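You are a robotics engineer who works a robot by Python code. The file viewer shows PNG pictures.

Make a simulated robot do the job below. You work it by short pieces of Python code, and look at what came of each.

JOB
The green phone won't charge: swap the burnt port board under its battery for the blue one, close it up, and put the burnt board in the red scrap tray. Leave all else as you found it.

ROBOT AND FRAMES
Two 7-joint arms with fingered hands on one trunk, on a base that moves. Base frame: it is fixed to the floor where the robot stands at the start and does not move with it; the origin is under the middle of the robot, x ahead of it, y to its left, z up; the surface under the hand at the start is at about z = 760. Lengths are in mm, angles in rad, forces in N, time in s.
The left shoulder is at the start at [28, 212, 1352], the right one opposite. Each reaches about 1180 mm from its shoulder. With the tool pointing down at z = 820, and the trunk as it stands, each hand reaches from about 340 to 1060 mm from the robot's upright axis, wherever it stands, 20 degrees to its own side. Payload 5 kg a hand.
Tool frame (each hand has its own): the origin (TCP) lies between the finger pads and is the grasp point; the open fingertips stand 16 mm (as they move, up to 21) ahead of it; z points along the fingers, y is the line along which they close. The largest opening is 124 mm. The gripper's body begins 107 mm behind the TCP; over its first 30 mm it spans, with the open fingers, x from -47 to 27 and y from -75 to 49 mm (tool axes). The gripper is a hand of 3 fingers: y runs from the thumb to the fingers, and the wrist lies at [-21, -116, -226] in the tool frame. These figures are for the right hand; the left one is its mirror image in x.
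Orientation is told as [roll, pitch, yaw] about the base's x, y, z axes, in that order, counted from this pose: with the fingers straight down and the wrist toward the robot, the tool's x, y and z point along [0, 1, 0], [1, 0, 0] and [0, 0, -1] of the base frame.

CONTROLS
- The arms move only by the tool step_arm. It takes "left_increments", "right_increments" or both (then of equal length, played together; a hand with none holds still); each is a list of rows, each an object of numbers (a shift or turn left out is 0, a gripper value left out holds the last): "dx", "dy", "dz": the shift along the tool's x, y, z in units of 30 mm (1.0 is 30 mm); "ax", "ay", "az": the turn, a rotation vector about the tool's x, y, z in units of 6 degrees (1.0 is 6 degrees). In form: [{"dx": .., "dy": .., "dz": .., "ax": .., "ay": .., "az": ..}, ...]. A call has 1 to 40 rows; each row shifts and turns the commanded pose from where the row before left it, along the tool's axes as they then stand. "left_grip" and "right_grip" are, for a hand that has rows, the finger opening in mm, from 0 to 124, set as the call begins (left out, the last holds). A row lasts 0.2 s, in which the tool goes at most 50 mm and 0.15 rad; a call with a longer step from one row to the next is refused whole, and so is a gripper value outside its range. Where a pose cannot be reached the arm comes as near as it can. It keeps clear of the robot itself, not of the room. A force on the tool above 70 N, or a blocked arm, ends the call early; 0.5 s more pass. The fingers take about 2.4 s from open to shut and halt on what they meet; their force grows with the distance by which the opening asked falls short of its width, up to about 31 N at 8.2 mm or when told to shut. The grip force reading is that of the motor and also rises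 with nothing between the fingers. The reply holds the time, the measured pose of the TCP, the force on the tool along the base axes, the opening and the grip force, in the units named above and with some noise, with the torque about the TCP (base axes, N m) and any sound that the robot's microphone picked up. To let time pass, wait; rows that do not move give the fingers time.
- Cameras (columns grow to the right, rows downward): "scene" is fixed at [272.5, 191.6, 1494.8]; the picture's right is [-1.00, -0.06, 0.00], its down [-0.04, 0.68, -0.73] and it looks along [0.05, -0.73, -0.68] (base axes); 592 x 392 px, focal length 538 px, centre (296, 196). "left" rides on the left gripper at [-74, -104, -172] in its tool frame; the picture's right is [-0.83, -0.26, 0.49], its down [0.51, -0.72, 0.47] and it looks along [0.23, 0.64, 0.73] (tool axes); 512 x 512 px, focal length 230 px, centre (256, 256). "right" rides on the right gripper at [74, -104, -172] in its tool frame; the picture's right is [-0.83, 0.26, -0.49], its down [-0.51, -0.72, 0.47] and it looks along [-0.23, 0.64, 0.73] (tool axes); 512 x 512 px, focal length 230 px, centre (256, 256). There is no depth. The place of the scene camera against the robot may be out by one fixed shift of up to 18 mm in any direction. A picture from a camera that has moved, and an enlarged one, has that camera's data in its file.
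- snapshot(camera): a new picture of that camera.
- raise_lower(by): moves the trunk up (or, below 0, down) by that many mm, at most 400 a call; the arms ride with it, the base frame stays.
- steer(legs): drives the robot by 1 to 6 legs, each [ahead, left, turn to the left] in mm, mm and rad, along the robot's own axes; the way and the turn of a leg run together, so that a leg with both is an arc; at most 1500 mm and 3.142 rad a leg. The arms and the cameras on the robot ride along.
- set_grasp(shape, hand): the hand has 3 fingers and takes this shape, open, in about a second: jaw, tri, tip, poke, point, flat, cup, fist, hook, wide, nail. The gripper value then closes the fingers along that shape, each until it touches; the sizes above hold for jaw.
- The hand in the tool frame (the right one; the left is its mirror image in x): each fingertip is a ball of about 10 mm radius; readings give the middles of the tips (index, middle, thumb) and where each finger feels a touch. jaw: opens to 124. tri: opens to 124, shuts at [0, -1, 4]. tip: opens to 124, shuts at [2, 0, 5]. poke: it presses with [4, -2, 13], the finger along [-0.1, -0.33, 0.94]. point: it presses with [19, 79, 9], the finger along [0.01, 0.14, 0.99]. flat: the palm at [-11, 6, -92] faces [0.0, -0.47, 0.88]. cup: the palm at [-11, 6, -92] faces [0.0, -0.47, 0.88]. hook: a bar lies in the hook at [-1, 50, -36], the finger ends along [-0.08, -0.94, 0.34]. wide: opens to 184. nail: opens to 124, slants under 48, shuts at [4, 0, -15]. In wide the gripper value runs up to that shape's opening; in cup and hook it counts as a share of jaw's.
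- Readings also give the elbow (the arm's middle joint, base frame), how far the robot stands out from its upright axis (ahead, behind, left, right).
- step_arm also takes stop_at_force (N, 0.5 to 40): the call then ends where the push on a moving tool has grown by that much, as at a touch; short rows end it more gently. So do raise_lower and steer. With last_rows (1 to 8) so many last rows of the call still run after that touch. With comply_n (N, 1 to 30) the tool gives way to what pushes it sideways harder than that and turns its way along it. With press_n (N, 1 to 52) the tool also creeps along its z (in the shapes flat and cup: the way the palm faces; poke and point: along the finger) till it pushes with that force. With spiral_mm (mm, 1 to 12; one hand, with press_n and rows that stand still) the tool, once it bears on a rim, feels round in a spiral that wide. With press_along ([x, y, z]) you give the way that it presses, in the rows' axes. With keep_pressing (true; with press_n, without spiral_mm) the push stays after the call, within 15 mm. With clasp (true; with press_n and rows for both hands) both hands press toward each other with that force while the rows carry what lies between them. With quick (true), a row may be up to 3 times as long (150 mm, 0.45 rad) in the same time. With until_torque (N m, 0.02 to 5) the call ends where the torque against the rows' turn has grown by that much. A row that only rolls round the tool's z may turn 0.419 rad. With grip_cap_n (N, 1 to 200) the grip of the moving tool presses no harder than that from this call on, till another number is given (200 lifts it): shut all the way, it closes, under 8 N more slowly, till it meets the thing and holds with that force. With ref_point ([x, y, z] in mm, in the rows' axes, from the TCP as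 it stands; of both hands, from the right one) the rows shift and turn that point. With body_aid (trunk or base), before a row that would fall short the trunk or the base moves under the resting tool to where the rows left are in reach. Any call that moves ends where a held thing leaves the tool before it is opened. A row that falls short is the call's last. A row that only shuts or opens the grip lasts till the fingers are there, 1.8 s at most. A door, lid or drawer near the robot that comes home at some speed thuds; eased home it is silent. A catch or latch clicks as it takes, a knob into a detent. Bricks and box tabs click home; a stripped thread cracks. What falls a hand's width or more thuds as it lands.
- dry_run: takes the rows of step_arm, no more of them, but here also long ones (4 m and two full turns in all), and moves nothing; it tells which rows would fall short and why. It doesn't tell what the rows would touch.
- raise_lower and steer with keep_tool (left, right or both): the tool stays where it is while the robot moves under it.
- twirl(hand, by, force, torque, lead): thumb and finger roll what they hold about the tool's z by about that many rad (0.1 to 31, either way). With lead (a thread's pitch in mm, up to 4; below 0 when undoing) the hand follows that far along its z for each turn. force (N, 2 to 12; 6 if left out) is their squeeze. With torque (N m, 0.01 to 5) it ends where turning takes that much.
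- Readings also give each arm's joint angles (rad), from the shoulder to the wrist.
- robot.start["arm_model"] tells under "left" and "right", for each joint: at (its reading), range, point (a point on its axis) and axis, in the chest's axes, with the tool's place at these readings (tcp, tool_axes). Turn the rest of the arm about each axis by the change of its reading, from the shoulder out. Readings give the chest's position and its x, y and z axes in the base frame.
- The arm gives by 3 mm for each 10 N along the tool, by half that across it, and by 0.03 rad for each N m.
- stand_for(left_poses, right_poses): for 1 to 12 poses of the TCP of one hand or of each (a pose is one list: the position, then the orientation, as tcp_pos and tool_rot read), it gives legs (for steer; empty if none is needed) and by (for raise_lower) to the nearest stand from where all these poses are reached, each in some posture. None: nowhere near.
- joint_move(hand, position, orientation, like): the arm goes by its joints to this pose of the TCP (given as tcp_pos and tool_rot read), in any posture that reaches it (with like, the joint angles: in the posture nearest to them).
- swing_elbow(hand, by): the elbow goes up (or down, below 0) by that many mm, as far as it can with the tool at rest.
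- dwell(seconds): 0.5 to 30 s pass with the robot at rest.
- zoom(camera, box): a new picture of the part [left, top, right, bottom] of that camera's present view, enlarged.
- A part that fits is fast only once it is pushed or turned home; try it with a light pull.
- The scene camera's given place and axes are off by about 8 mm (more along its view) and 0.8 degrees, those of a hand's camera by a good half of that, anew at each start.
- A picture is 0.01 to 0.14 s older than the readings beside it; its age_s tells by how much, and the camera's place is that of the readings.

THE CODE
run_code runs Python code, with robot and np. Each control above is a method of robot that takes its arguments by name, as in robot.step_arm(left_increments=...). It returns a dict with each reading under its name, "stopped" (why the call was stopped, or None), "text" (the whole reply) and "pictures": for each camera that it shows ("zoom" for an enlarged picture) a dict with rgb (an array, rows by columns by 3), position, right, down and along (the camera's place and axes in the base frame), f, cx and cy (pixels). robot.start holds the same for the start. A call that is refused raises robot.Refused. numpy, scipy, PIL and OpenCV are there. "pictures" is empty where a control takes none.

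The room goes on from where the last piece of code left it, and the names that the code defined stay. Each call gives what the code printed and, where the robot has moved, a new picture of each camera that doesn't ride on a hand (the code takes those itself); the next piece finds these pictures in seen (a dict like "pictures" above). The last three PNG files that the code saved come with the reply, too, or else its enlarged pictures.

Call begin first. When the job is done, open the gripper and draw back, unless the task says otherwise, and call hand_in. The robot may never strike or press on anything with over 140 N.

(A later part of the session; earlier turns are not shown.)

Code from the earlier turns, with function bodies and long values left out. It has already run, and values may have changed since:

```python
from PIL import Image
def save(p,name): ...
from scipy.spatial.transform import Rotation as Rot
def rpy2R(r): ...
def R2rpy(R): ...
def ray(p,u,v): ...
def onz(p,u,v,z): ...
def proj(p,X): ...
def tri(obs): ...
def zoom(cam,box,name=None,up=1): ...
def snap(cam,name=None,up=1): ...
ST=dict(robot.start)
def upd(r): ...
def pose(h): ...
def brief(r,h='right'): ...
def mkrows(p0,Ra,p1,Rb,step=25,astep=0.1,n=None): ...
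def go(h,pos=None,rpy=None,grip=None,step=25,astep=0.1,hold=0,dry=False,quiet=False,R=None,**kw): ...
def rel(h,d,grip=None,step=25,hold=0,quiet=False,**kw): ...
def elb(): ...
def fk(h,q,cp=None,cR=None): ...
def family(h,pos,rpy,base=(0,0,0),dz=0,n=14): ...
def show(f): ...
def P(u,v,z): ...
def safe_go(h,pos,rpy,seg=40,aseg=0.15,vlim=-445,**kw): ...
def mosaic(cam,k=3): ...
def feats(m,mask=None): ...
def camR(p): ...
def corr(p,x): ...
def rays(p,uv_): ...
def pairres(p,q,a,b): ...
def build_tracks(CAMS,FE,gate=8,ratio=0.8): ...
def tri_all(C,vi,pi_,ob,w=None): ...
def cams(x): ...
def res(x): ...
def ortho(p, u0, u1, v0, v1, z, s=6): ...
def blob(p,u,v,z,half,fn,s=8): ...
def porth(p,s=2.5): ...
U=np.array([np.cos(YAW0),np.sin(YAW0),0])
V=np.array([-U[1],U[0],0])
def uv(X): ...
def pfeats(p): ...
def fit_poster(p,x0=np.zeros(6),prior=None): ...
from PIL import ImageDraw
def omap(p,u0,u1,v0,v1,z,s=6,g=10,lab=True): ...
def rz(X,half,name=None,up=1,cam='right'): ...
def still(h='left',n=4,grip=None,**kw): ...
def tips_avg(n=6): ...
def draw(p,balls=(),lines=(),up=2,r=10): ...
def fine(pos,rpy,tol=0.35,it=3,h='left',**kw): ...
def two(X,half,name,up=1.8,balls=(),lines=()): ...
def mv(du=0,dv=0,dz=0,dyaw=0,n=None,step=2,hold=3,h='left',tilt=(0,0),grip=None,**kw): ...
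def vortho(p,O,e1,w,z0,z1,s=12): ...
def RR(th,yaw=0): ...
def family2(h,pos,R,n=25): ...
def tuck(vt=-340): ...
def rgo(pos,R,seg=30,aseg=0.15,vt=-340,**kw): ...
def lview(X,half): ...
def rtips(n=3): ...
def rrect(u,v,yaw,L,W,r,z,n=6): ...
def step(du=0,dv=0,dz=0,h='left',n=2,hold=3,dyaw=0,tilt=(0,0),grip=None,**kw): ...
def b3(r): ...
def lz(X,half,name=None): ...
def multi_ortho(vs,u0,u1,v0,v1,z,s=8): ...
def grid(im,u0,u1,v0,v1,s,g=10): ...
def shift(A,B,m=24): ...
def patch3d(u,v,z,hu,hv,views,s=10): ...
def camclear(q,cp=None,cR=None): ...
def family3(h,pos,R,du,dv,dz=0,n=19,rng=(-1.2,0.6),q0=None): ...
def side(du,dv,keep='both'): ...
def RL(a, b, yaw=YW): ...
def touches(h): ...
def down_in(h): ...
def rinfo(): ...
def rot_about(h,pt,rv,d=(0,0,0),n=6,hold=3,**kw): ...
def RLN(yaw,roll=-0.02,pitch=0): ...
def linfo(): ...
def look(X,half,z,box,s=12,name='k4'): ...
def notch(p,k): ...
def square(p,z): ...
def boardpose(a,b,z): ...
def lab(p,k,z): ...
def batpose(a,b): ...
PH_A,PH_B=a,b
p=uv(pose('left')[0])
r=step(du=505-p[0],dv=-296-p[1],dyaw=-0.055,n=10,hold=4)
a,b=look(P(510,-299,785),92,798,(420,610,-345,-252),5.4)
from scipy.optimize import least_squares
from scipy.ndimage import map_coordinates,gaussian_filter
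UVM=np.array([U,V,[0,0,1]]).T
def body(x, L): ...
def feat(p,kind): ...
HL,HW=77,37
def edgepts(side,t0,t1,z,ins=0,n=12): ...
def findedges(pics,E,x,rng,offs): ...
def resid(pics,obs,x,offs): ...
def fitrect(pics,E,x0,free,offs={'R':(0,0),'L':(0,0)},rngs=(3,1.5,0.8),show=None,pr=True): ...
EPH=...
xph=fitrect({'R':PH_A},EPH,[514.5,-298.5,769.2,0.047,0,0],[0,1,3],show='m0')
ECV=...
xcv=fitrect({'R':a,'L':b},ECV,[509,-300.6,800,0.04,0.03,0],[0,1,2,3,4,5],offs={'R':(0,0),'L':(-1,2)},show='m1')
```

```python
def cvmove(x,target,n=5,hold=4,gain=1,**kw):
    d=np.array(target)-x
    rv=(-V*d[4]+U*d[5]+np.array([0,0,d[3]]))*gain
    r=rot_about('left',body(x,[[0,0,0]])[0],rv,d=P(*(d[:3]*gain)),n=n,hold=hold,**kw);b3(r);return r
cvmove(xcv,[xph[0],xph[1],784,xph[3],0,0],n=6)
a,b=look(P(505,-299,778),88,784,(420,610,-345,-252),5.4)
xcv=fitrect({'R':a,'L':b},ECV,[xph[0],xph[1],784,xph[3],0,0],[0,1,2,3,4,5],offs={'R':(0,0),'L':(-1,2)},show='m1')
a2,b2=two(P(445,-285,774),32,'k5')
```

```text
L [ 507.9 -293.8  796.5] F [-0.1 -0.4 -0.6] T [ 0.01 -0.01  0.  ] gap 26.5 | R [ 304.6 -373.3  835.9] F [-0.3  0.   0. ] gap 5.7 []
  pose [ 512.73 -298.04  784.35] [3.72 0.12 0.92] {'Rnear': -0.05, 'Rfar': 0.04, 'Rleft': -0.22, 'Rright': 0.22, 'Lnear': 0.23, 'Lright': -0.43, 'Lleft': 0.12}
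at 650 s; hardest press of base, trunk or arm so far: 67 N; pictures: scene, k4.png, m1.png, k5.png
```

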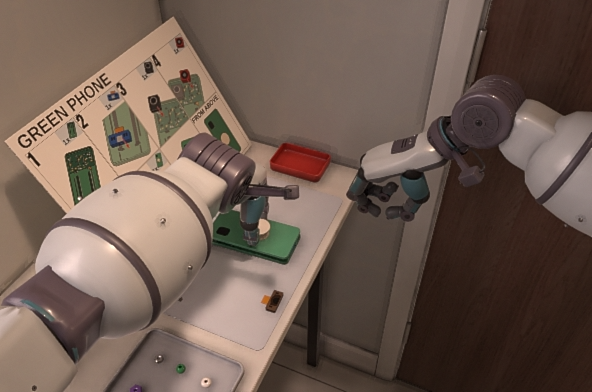

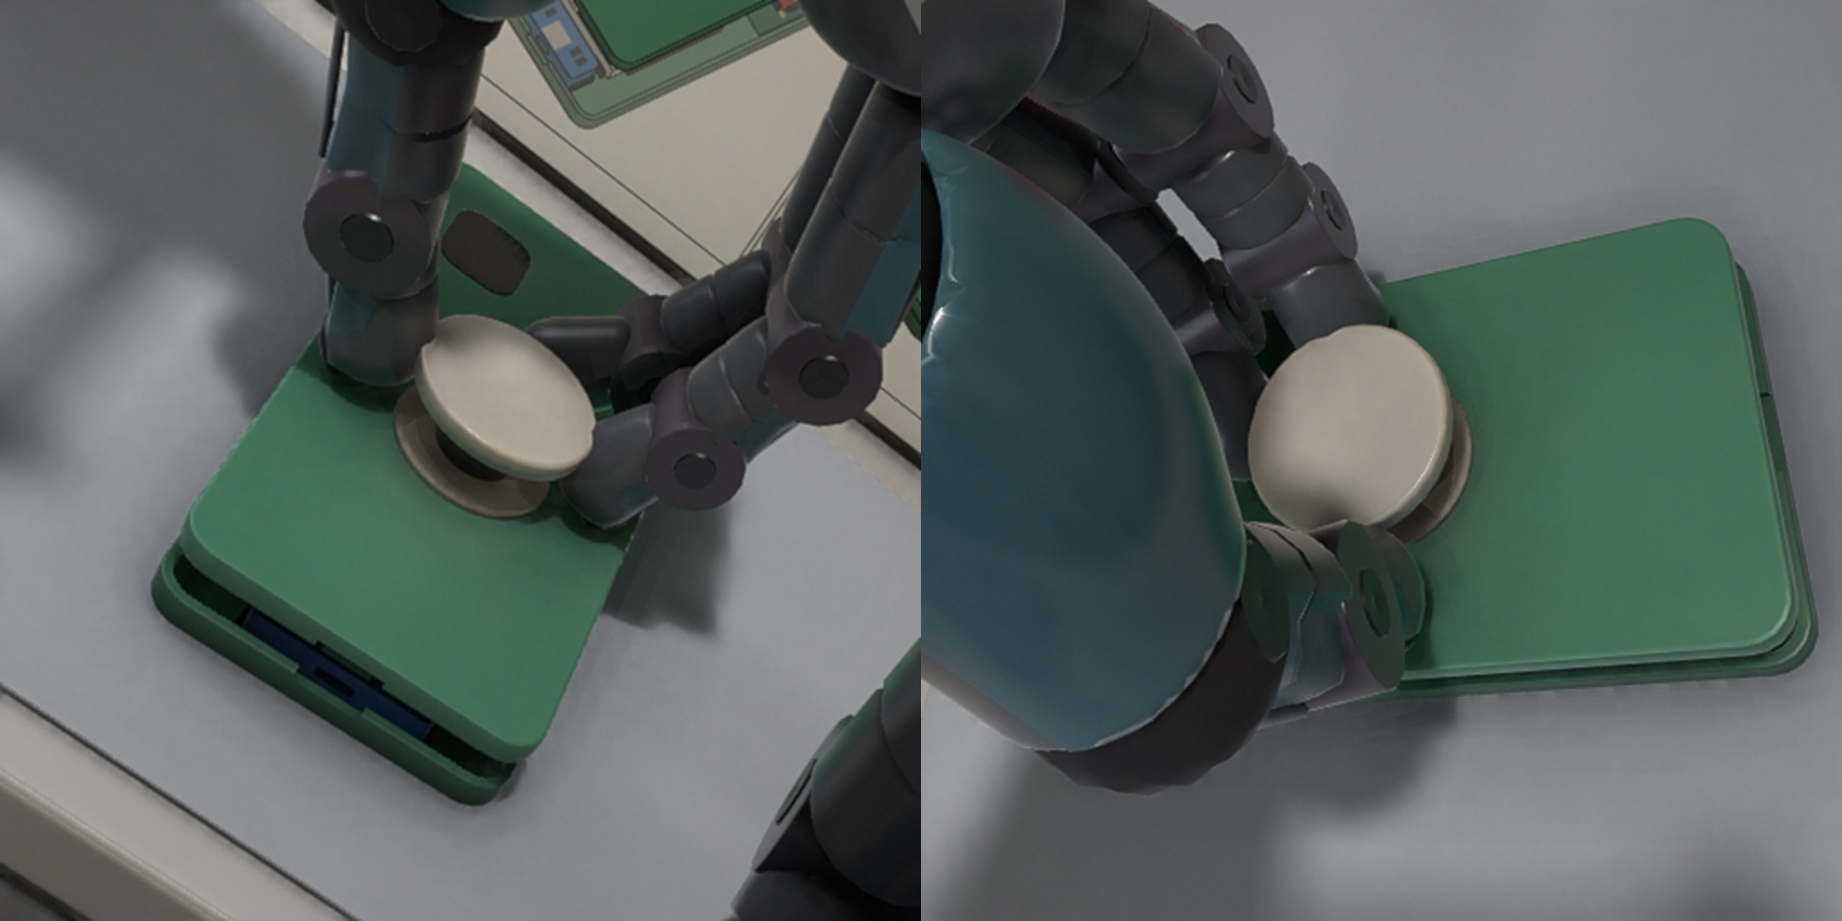

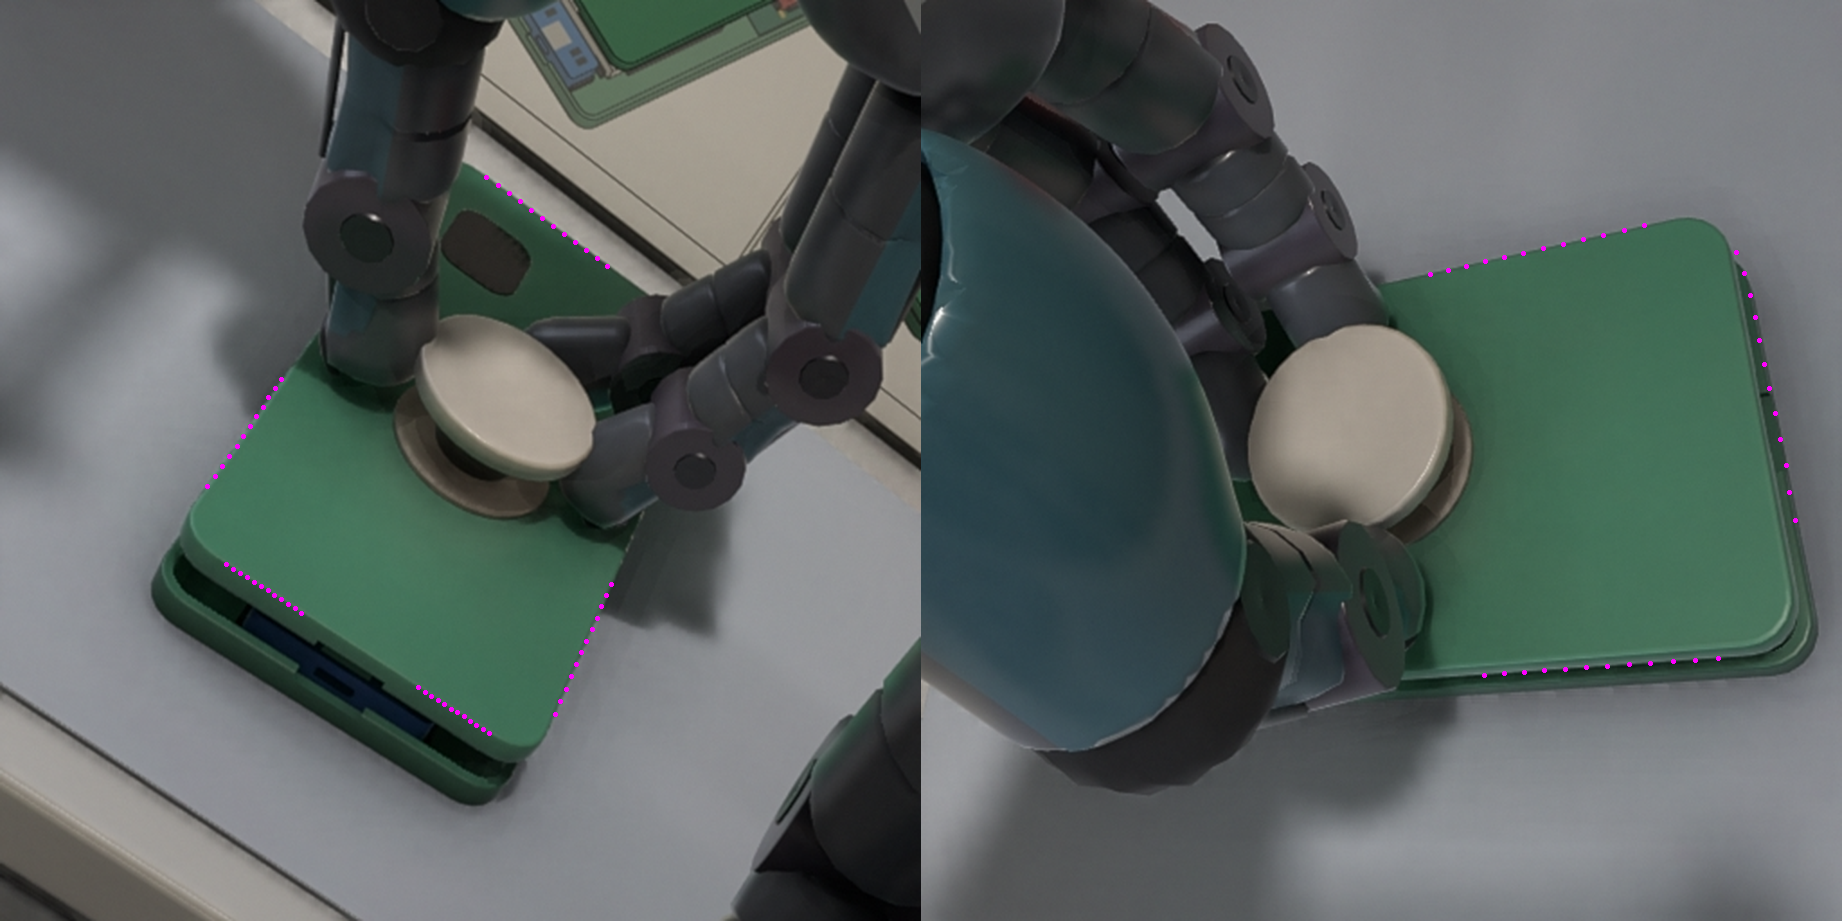

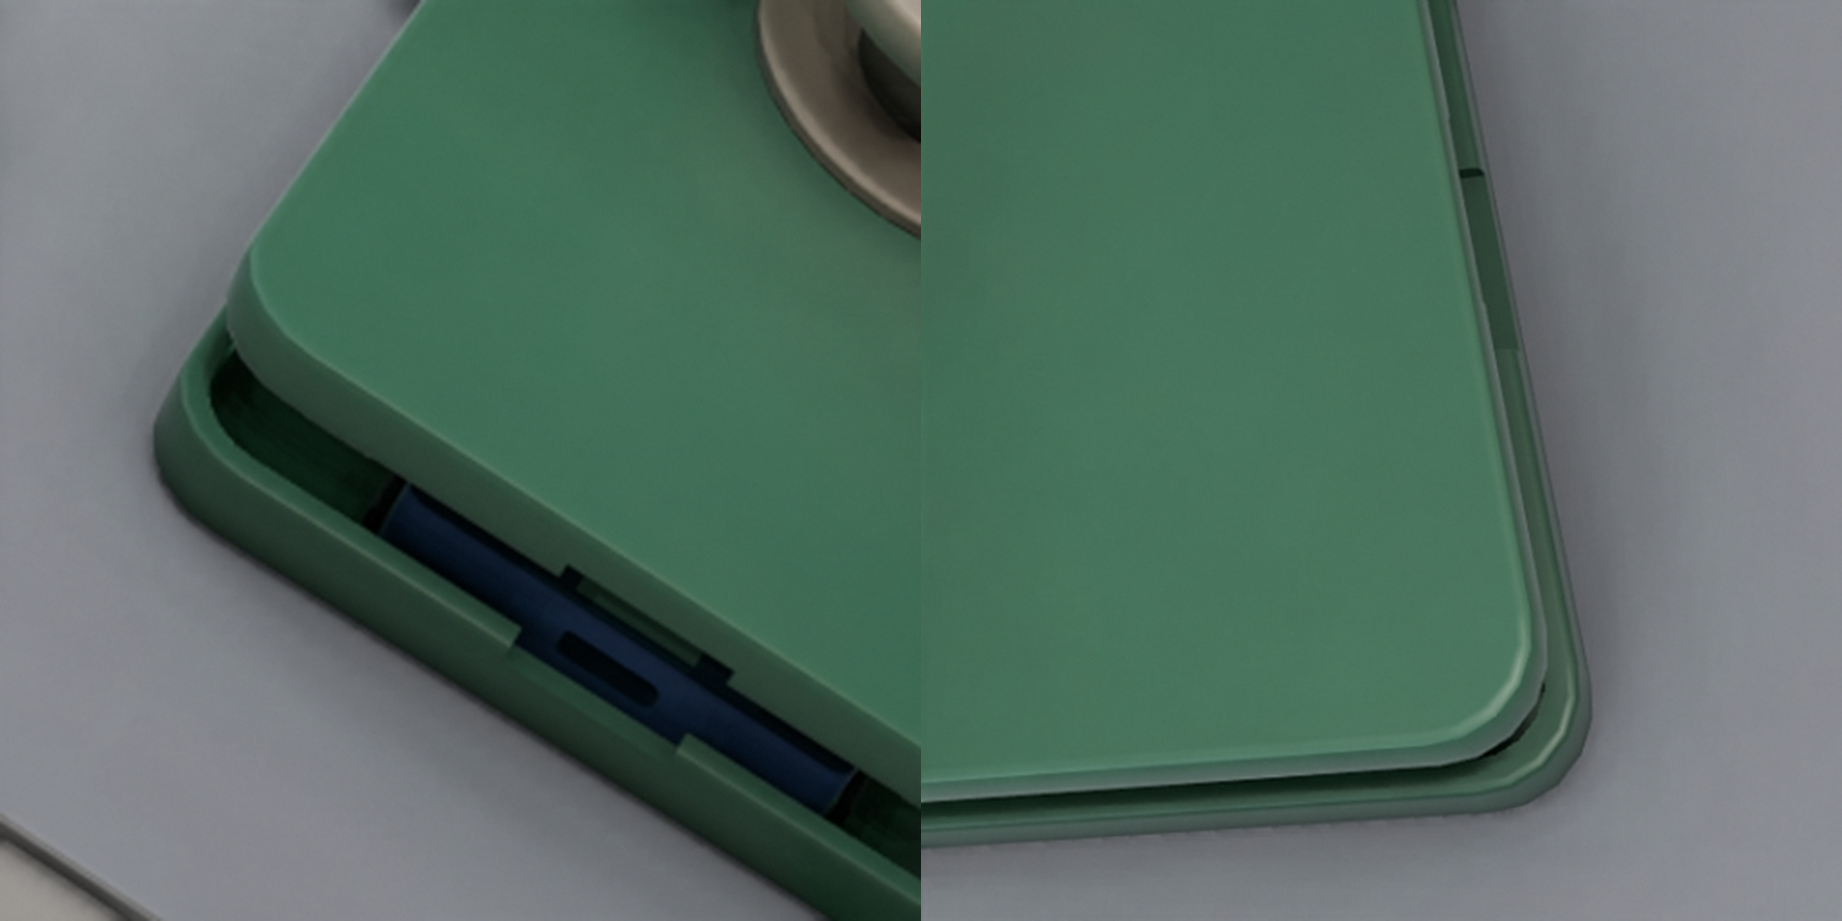

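```python
ECV2=[e for e in ECV if e[:2]!=('L','near')]+[('L','near',10,27,-6,0,'l',1)]
EPL=[('L','near',-20,27,-5.8,0,'g',1),('L','left',-66,-25,-5.8,0,'g',1)]
EPR=[('R','near',12,27,0,0.2,'l',1),('R','near',-27,-12,0,0.2,'l',1)]
def cvmeas(a,b,x0,show='m1'):
    global xph
    xl=fitrect({'L':b},EPL,xph+[-1,2,0,0,0,0],[0,1],show='m0')
    xr=fitrect({'R':a},EPR,xph,[0],rngs=(1,0.6))
    off=xl[:2]-xph[:2];offr=xr[:2]-xph[:2];print('  offs',np.round(off,2),np.round(offr,2))
    x=fitrect({'R':a,'L':b},ECV2,x0,[0,1,2,3,4,5],offs={'R':tuple(offr),'L':tuple(off)},show=show,rngs=(1.5,1,0.6))
    print('  cover - phone',np.round(x[:2]-xph[:2],2),'above closed',round(x[2]-775.15,2),'yaw,pitch,roll',np.round(np.rad2deg(x[3:]-xph[3:]),2));return x
xcv=cvmeas(a,b,[xph[0]+1,xph[1],783,xph[3],0,0])
print(uv(b['position']))
Image.fromarray(np.hstack([omap(a2,425,465,-325,-258,769.2,13,5),omap(b2,425,465,-325,-258,769.2,13,5)])).save('k5.png')
```

```text
pose [ 513.39 -296.46  769.2 ] [2.95 0.   0.  ] {'Lnear': -0.0, 'Lleft': -0.01}
  pose [ 513.71 -298.7   769.2 ] [2.95 0.   0.  ] {'Rnear': 0.0}
  offs [-0.24  2.24] [0.07 0.  ]
  pose [ 513.9  -298.53  783.47] [3.32 0.28 0.55] {'Rnear': -0.0, 'Rfar': 0.0, 'Rleft': 0.1, 'Rright': 0.05, 'Lright': -0.09, 'Lleft': -0.05, 'Lnear': 0.01}
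  cover - phone [0.27 0.17] above closed 8.32 yaw,pitch,roll [0.36 0.28 0.55]
[ 412.7 -225.1  967.6]
at 650 s; hardest press of base, trunk or arm so far: 67 N; pictures: m0.png, m1.png, k5.png
```

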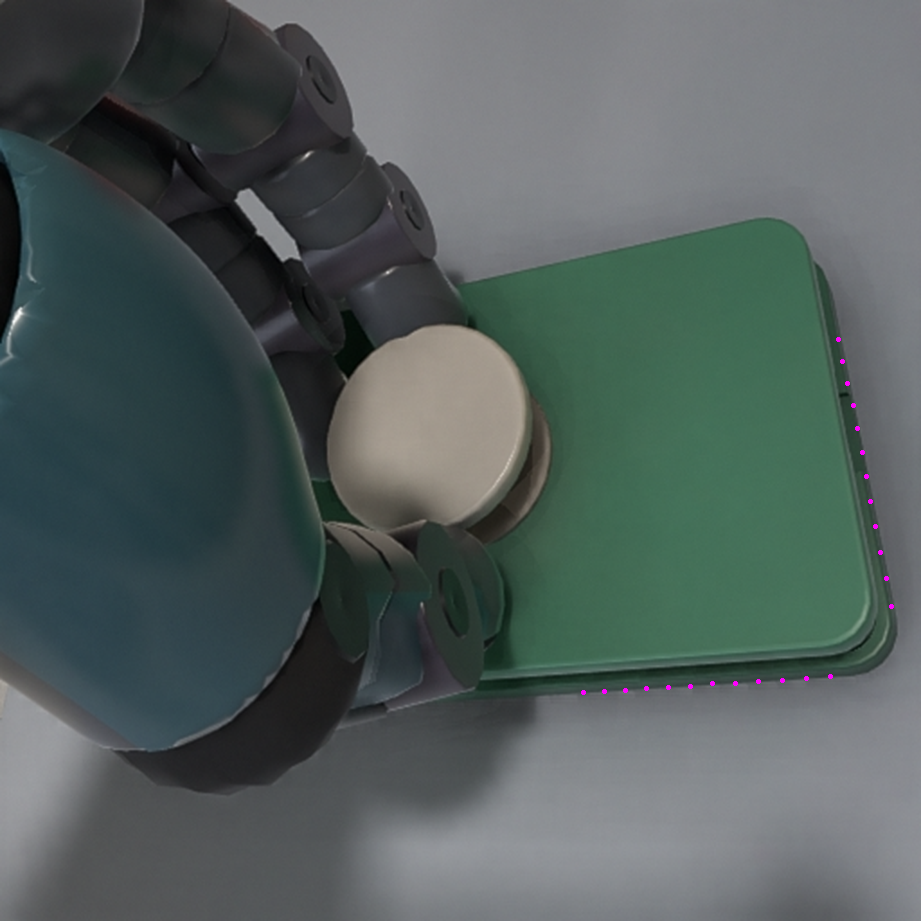

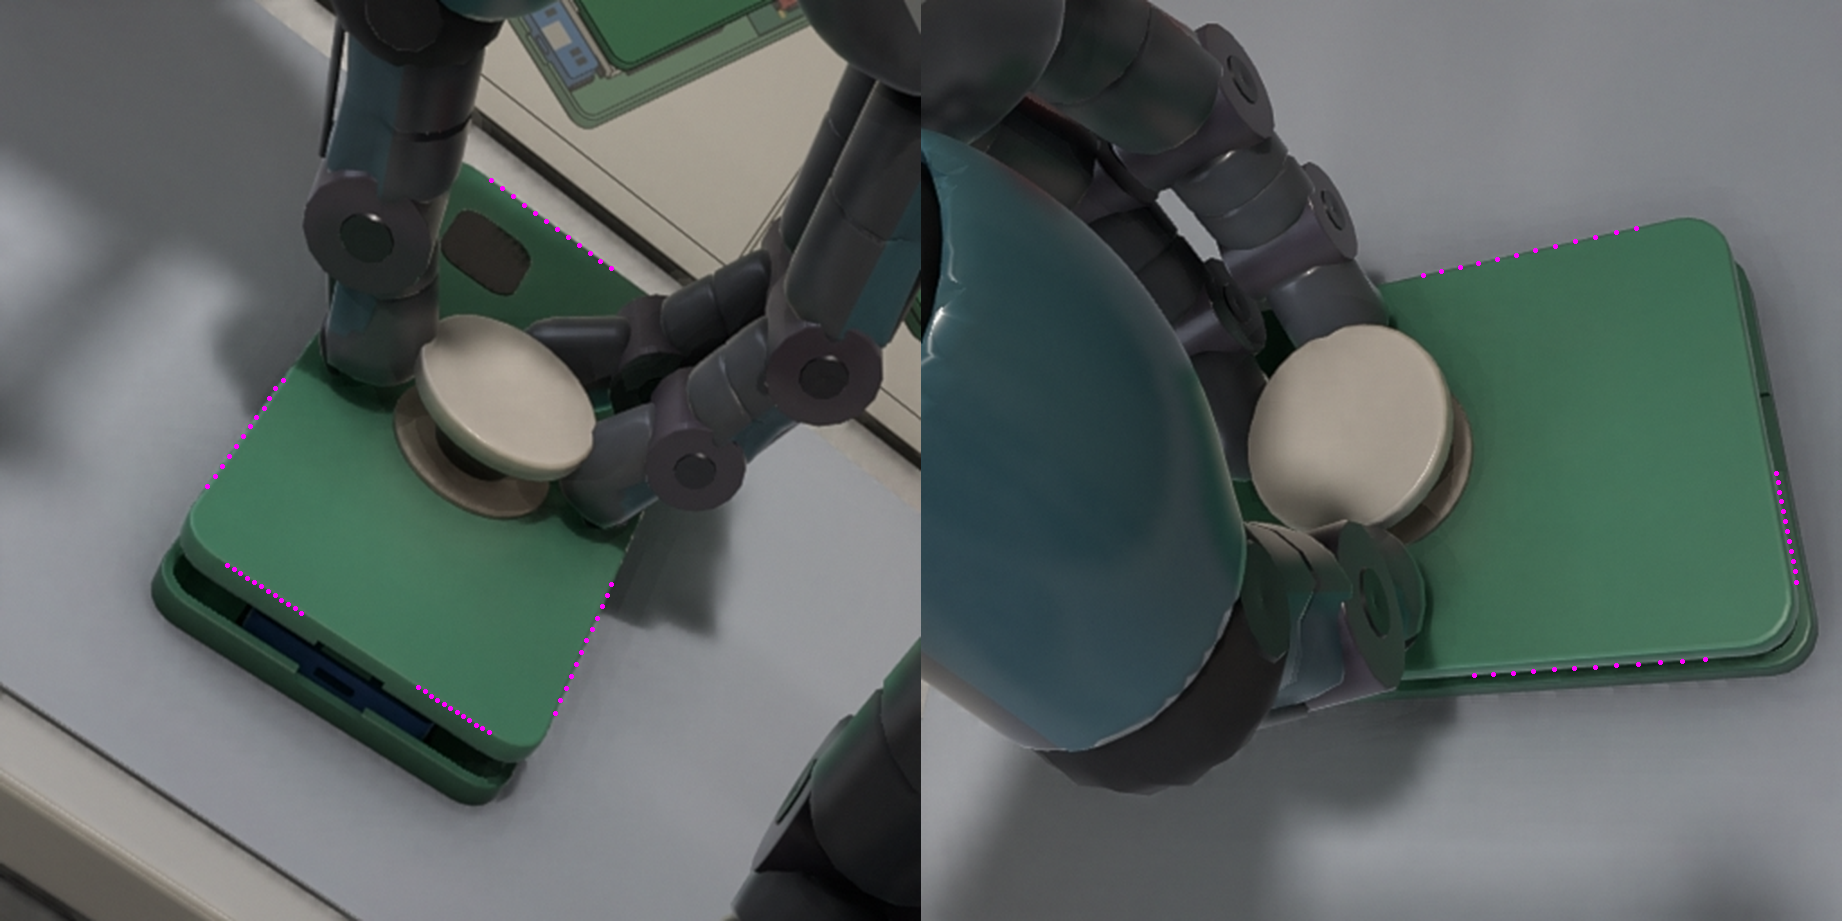

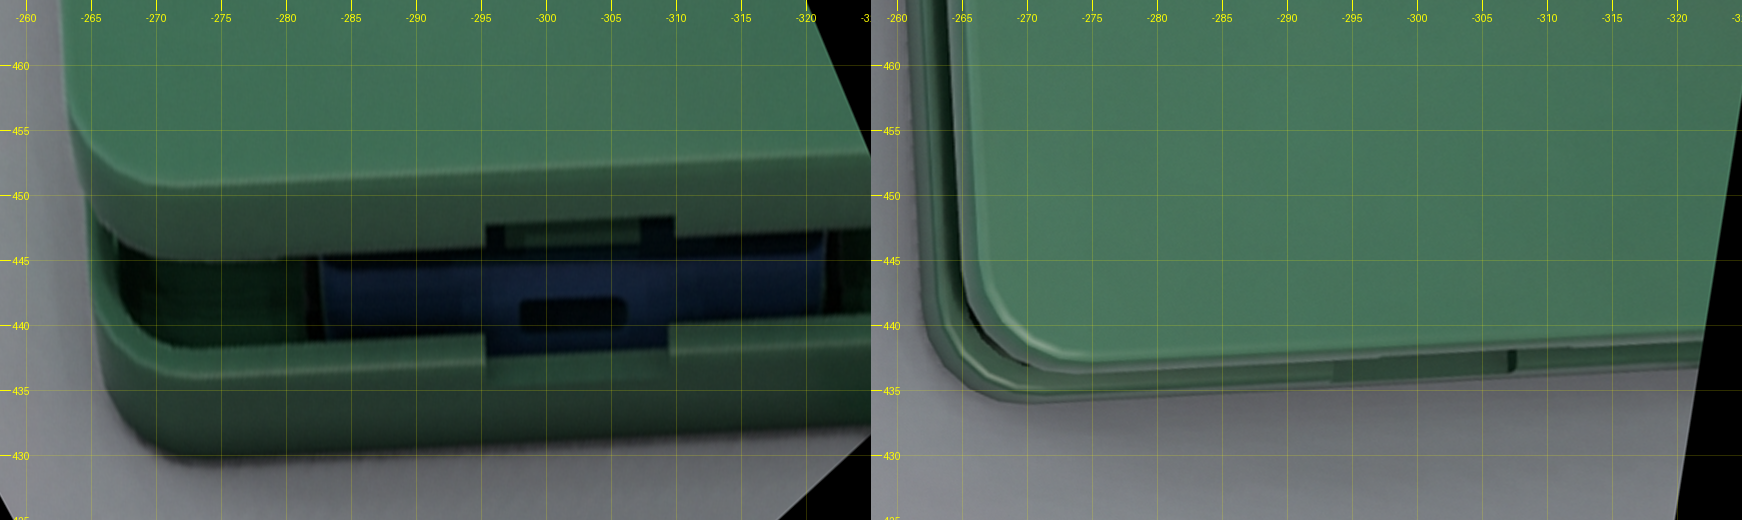

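```python
cvmove(xcv,[xph[0],xph[1],779.2,xph[3],0,0.002],n=4)
a,b=look(P(505,-299,776),88,779,(420,610,-345,-252),5.4)
xcv=cvmeas(a,b,[xph[0],xph[1],779,xph[3],0,0])
a2,b2=two(P(445,-292,772),36,'k5')
Image.fromarray(np.hstack([omap(a2,425,465,-325,-258,769.2,13,5),omap(b2,425,465,-325,-258,769.2,13,5)])).save('k5.png')
```

```text
L [ 509.  -294.1  794.2] F [-0.  -0.1 -0.5] T [-0.02 -0.02  0.01] gap 26.5 | R [ 304.6 -373.3  836. ] F [ 0.3  0.1 -0. ] gap 5.7 []
  pose [ 514.14 -296.    769.2 ] [2.95 0.   0.  ] {'Lnear': 0.02, 'Lleft': 0.0}
  pose [ 513.55 -298.7   769.2 ] [2.95 0.   0.  ] {'Rnear': -0.03}
  offs [0.51 2.7 ] [-0.08  0.  ]
  pose [ 513.83 -298.84  779.52] [ 2.95 -0.04  0.07] {'Rnear': -0.01, 'Rfar': -0.02, 'Rleft': 0.04, 'Rright': 0.04, 'Lright': -0.07, 'Lleft': -0.05, 'Lnear': 0.02}
  cover - phone [ 0.2  -0.14] above closed 4.37 yaw,pitch,roll [-0.   -0.04  0.07]
at 652 s; hardest press of base, trunk or arm so far: 67 N; pictures: scene, m0.png, m1.png, k5.png
```

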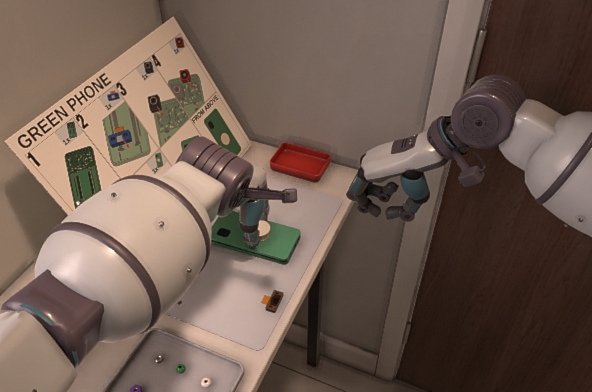

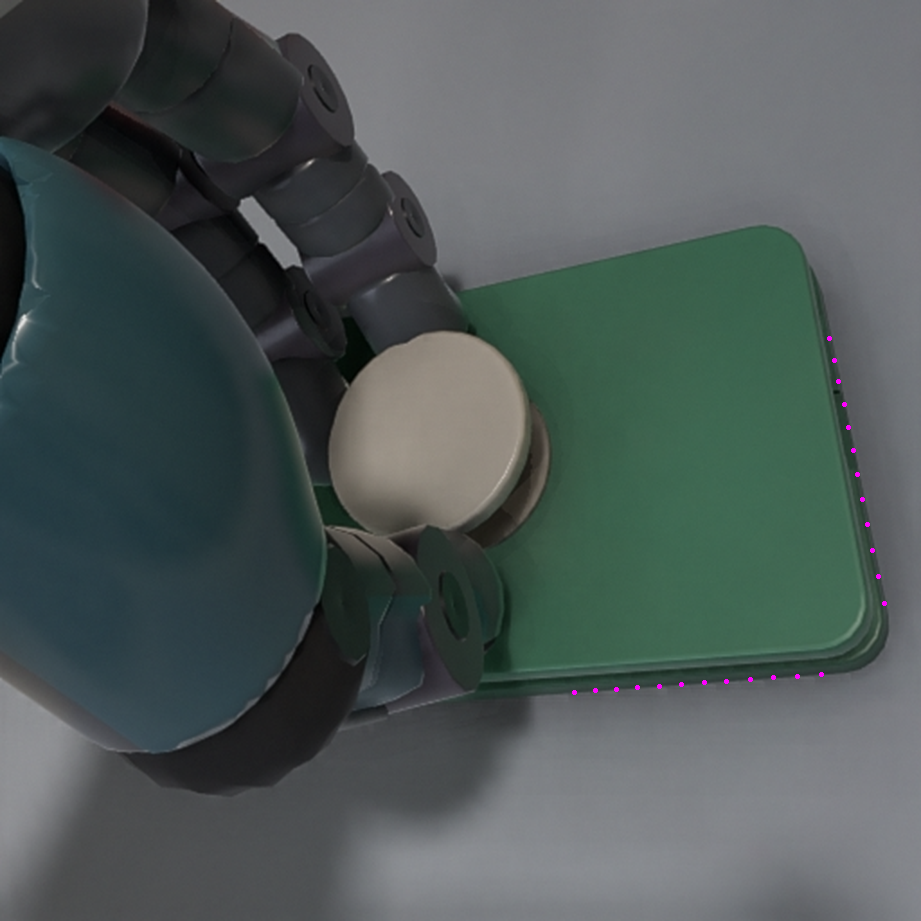

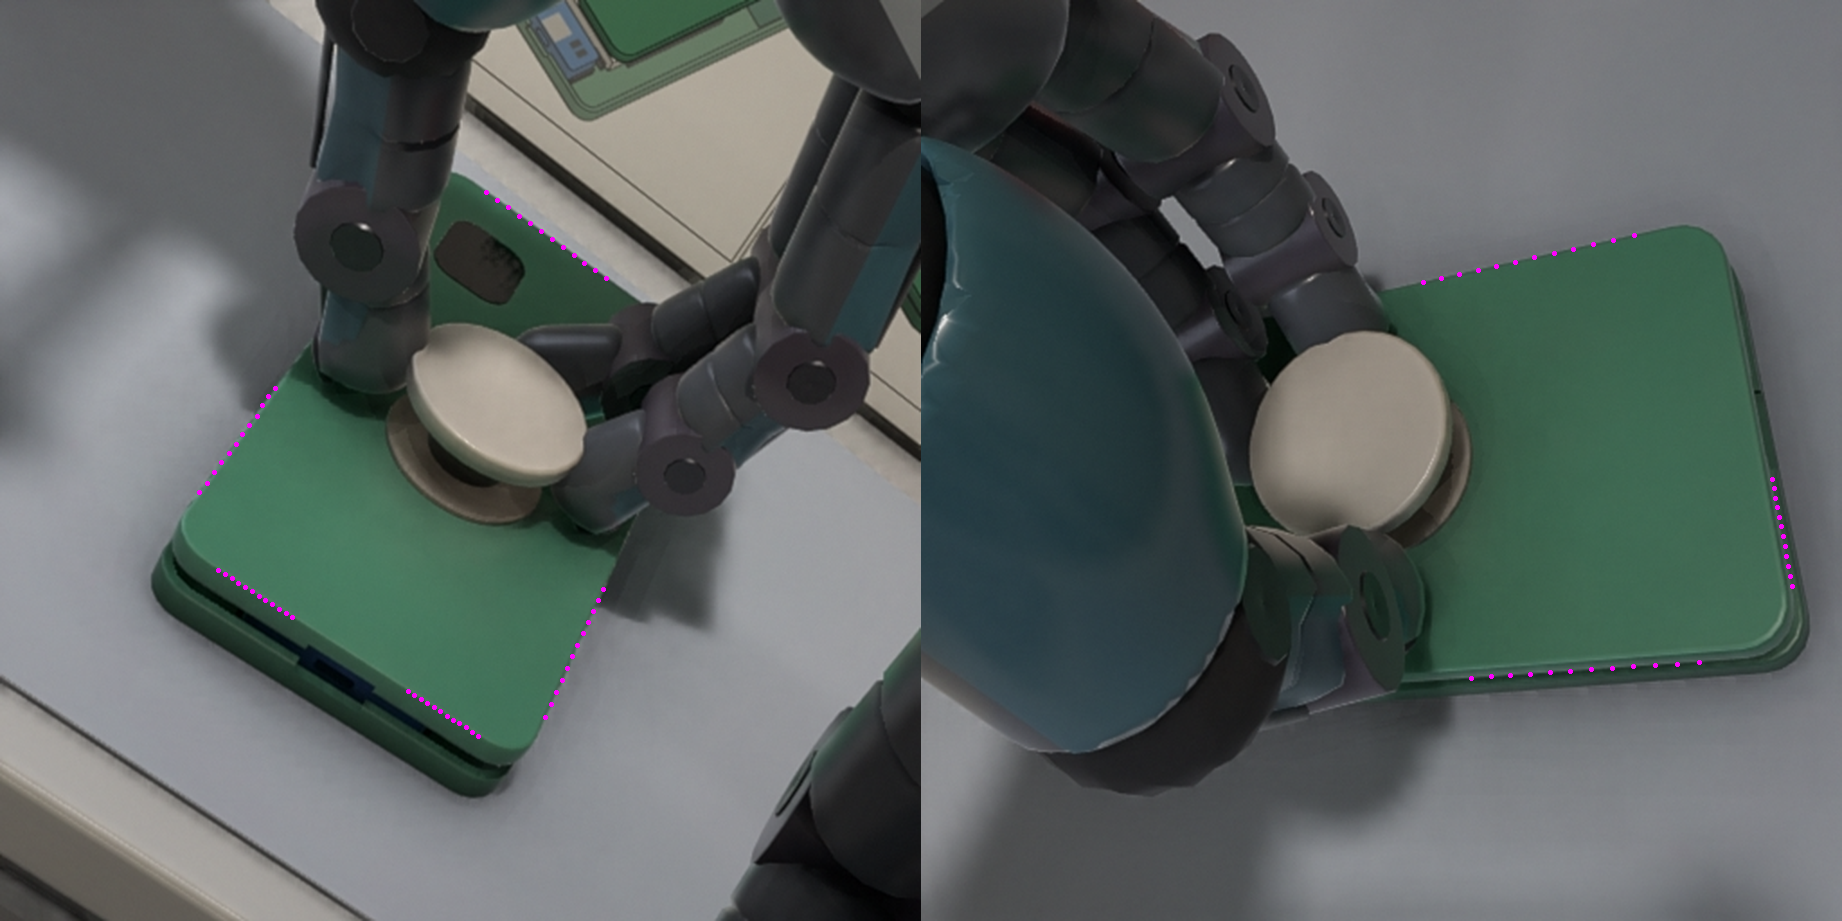

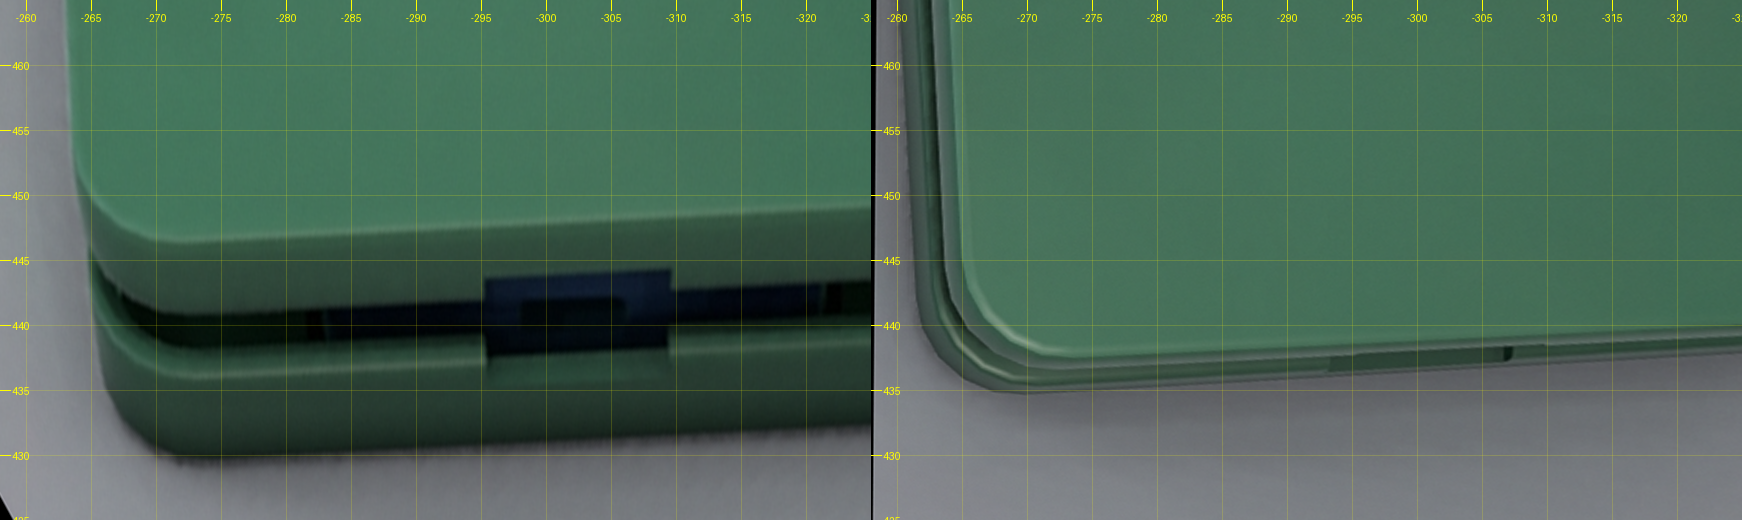

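```python
r=step(du=-0.2,dv=0.1,dz=-2.2,n=4,hold=3);b3(r)
a,b=look(P(505,-299,776),88,779,(420,610,-345,-252),5.4)
xcv=cvmeas(a,b,[xph[0],xph[1],777.3,xph[3],0,0])
a2,b2=two(P(445,-292,772),36,'k5')
Image.fromarray(np.hstack([omap(a2,425,465,-325,-258,769.2,13,5),omap(b2,425,465,-325,-258,769.2,13,5)])).save('k5.png')
```

```text
L [ 508.  -292.8  791.1] F [ 0.6 -0.1  0.8] T [-0.   -0.02 -0.01] gap 26.5 | R [ 304.4 -373.3  835.9] F [ 0.1  0.2 -0.1] gap 5.7 []
  pose [ 514.17 -296.45  769.2 ] [2.95 0.   0.  ] {'Lnear': 0.02, 'Lleft': 0.01}
  pose [ 512.8 -298.7  769.2] [2.95 0.   0.  ] {'Rnear': 0.02}
  offs [0.54 2.25] [-0.84  0.  ]
  pose [ 513.54 -298.57  777.59] [ 4.26 -0.34 -0.18] {'Rnear': -0.01, 'Rfar': 0.0, 'Rleft': 0.09, 'Rright': 0.09, 'Lright': -0.07, 'Lleft': -0.03, 'Lnear': 0.0}
  cover - phone [-0.09  0.14] above closed 2.44 yaw,pitch,roll [ 1.31 -0.34 -0.18]
at 653 s; hardest press of base, trunk or arm so far: 67 N; pictures: scene, m0.png, m1.png, k5.png
```

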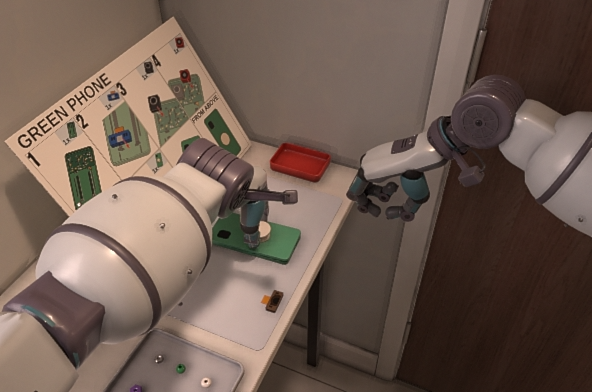

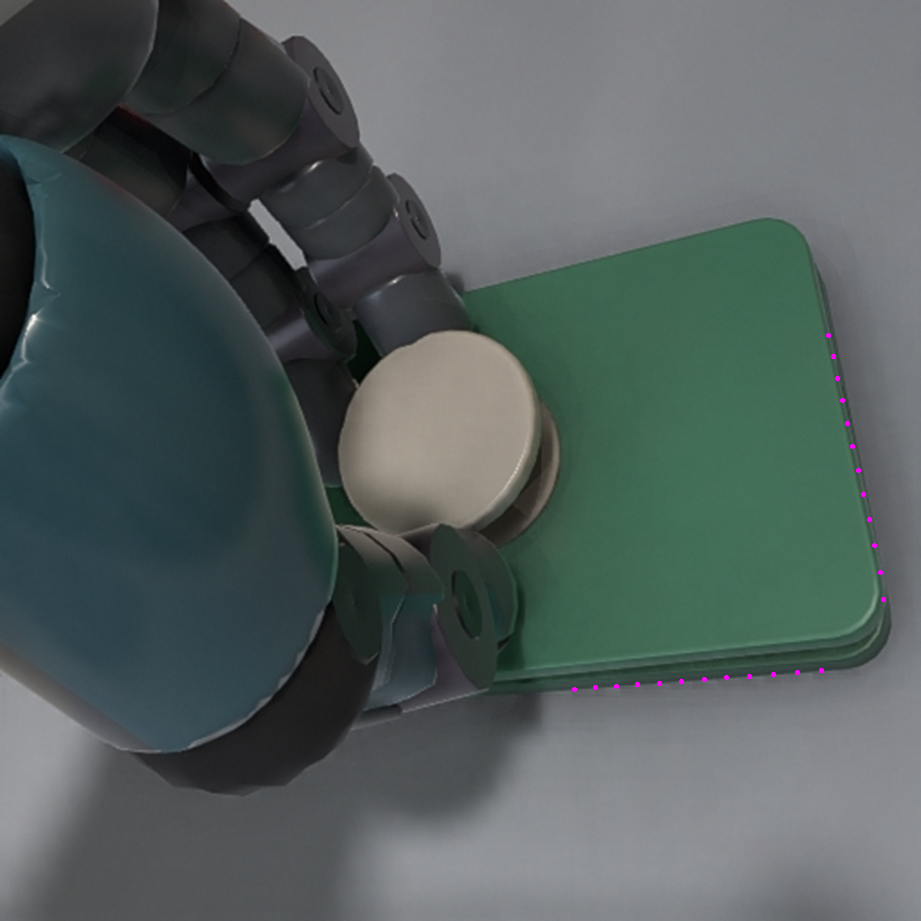

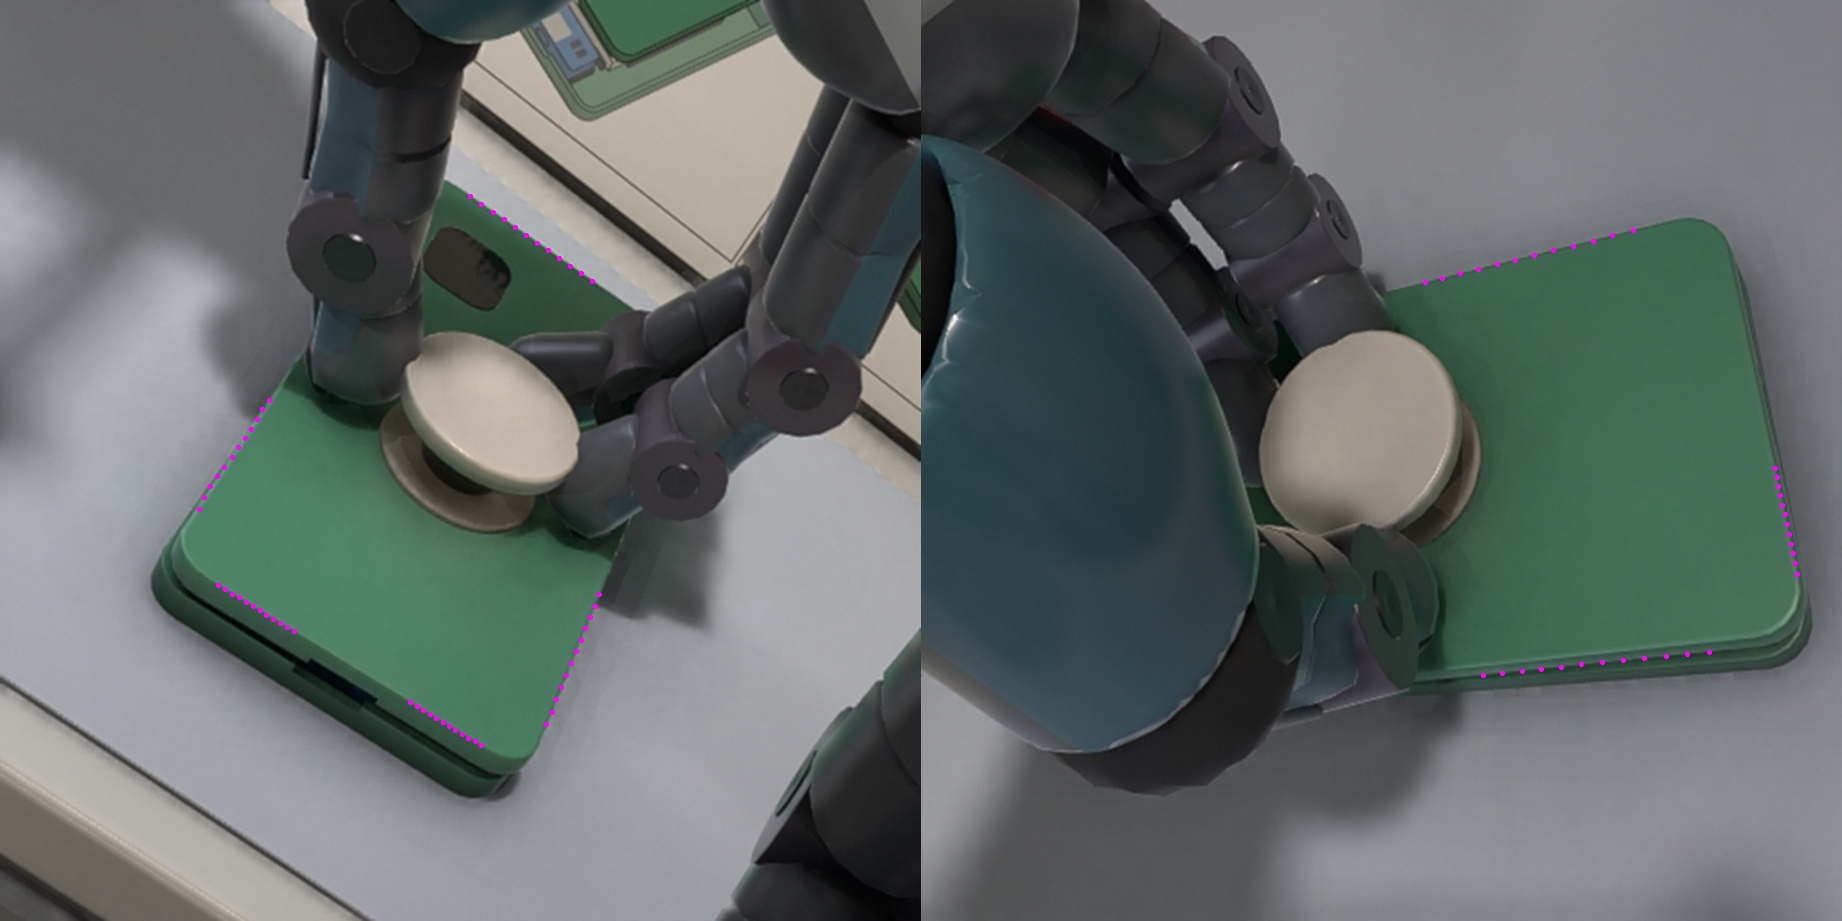

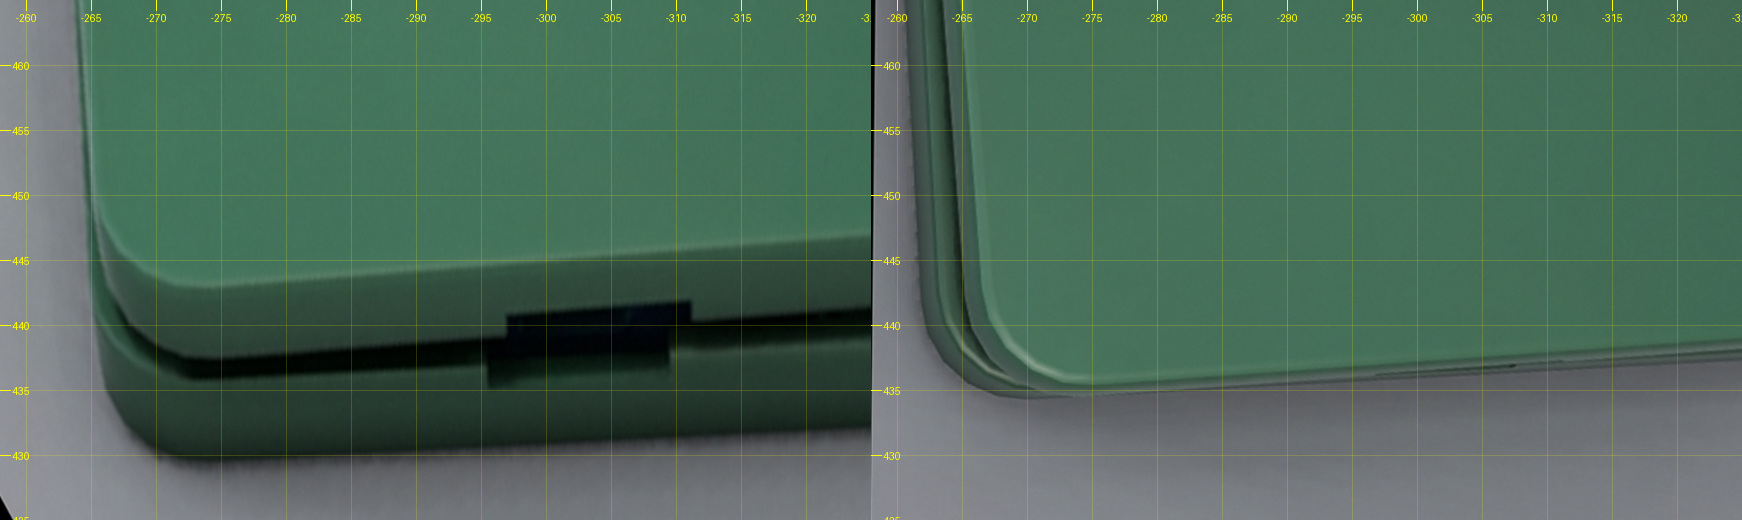

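```python
EPR=[('R','near',-27,27,-6.1,0,'g',1)]
xr0=fitrect({'R':PH_A},EPR,xph,[0],rngs=(1.5,0.8));DR=xph[0]-xr0[0]
def cvmeas(a,b,x0,show='m1',quiet=True):
    xl=fitrect({'L':b},EPL,xph+[0,2.4,0,0,0,0],[0,1],pr=not quiet)
    xr=fitrect({'R':a},EPR,xph-[DR,0,0,0,0,0],[0,3],rngs=(1.5,0.8),pr=not quiet)
    off=xl[:2]-xph[:2];offr=xr[:2]+[DR,0]-xph[:2]
    x=fitrect({'R':a,'L':b},ECV2,x0,[0,1,2,3,4,5],offs={'R':tuple(offr),'L':tuple(off)},show=show,rngs=(1.5,1,0.6),pr=not quiet)
    print('  offs',np.round(off,2),np.round(offr,2),round(np.rad2deg(xr[3]),2),'| cover - phone',np.round(x[:2]-xph[:2],2),'above closed',round(x[2]-775.15,2),'yaw,pitch,roll',np.round(np.rad2deg(x[3:]-xph[3:]),2));return x
xcv=cvmeas(a,b,xcv+[-0.8,0,0,0,0,0],quiet=False)
def cvlook(z):
    global a,b,a2,b2
    a,b=look(P(505,-299,776),88,779,(420,610,-345,-252),5.4)
    x=cvmeas(a,b,[xph[0],xph[1],z,xph[3],0,0])
    a2,b2=two(P(445,-292,772),36,'k5')
    Image.fromarray(np.hstack([omap(a2,425,465,-325,-258,769.2,13,5),omap(b2,425,465,-325,-258,769.2,13,5)])).save('k5.png');return x
cvmove(xcv,[xph[0],xph[1],778.3,xph[3],0,0],n=3,gain=0.85)
xcv=cvlook(778)
```

```text
pose [ 514.22 -298.7   769.2 ] [2.95 0.   0.  ] {'Rnear': -0.02}
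  pose [ 514.19 -296.45  769.2 ] [2.95 0.   0.  ] {'Lnear': 0.01, 'Lleft': 0.0}
  pose [ 514.29 -298.7   769.2 ] [3. 0. 0.] {'Rnear': -0.01}
  pose [ 513.48 -298.93  776.99] [ 3.97 -0.23 -0.52] {'Rnear': 0.02, 'Rfar': -0.0, 'Rleft': 0.19, 'Rright': -0.02, 'Lright': 0.08, 'Lleft': -0.07, 'Lnear': -0.04}
  offs [0.56 2.25] [0.08 0.  ] 3.0 | cover - phone [-0.16 -0.23] above closed 1.84 yaw,pitch,roll [ 1.01 -0.23 -0.52]
L [ 509.1 -293.8  790.6] F [-0.3  0.2 -1. ] T [0.04 0.   0.05] gap 26.1 | R [ 304.6 -373.4  836.1] F [0.1 0.2 0.1] gap 5.7 ['heard: snap']
  offs [-0.68  1.44] [0.33 0.  ] 2.63 | cover - phone [0.28 1.07] above closed 2.08 yaw,pitch,roll [ 1.82 -0.68  2.37]
at 655 s; hardest press of base, trunk or arm so far: 67 N; pictures: scene, k4.png, m1.png, k5.png
```

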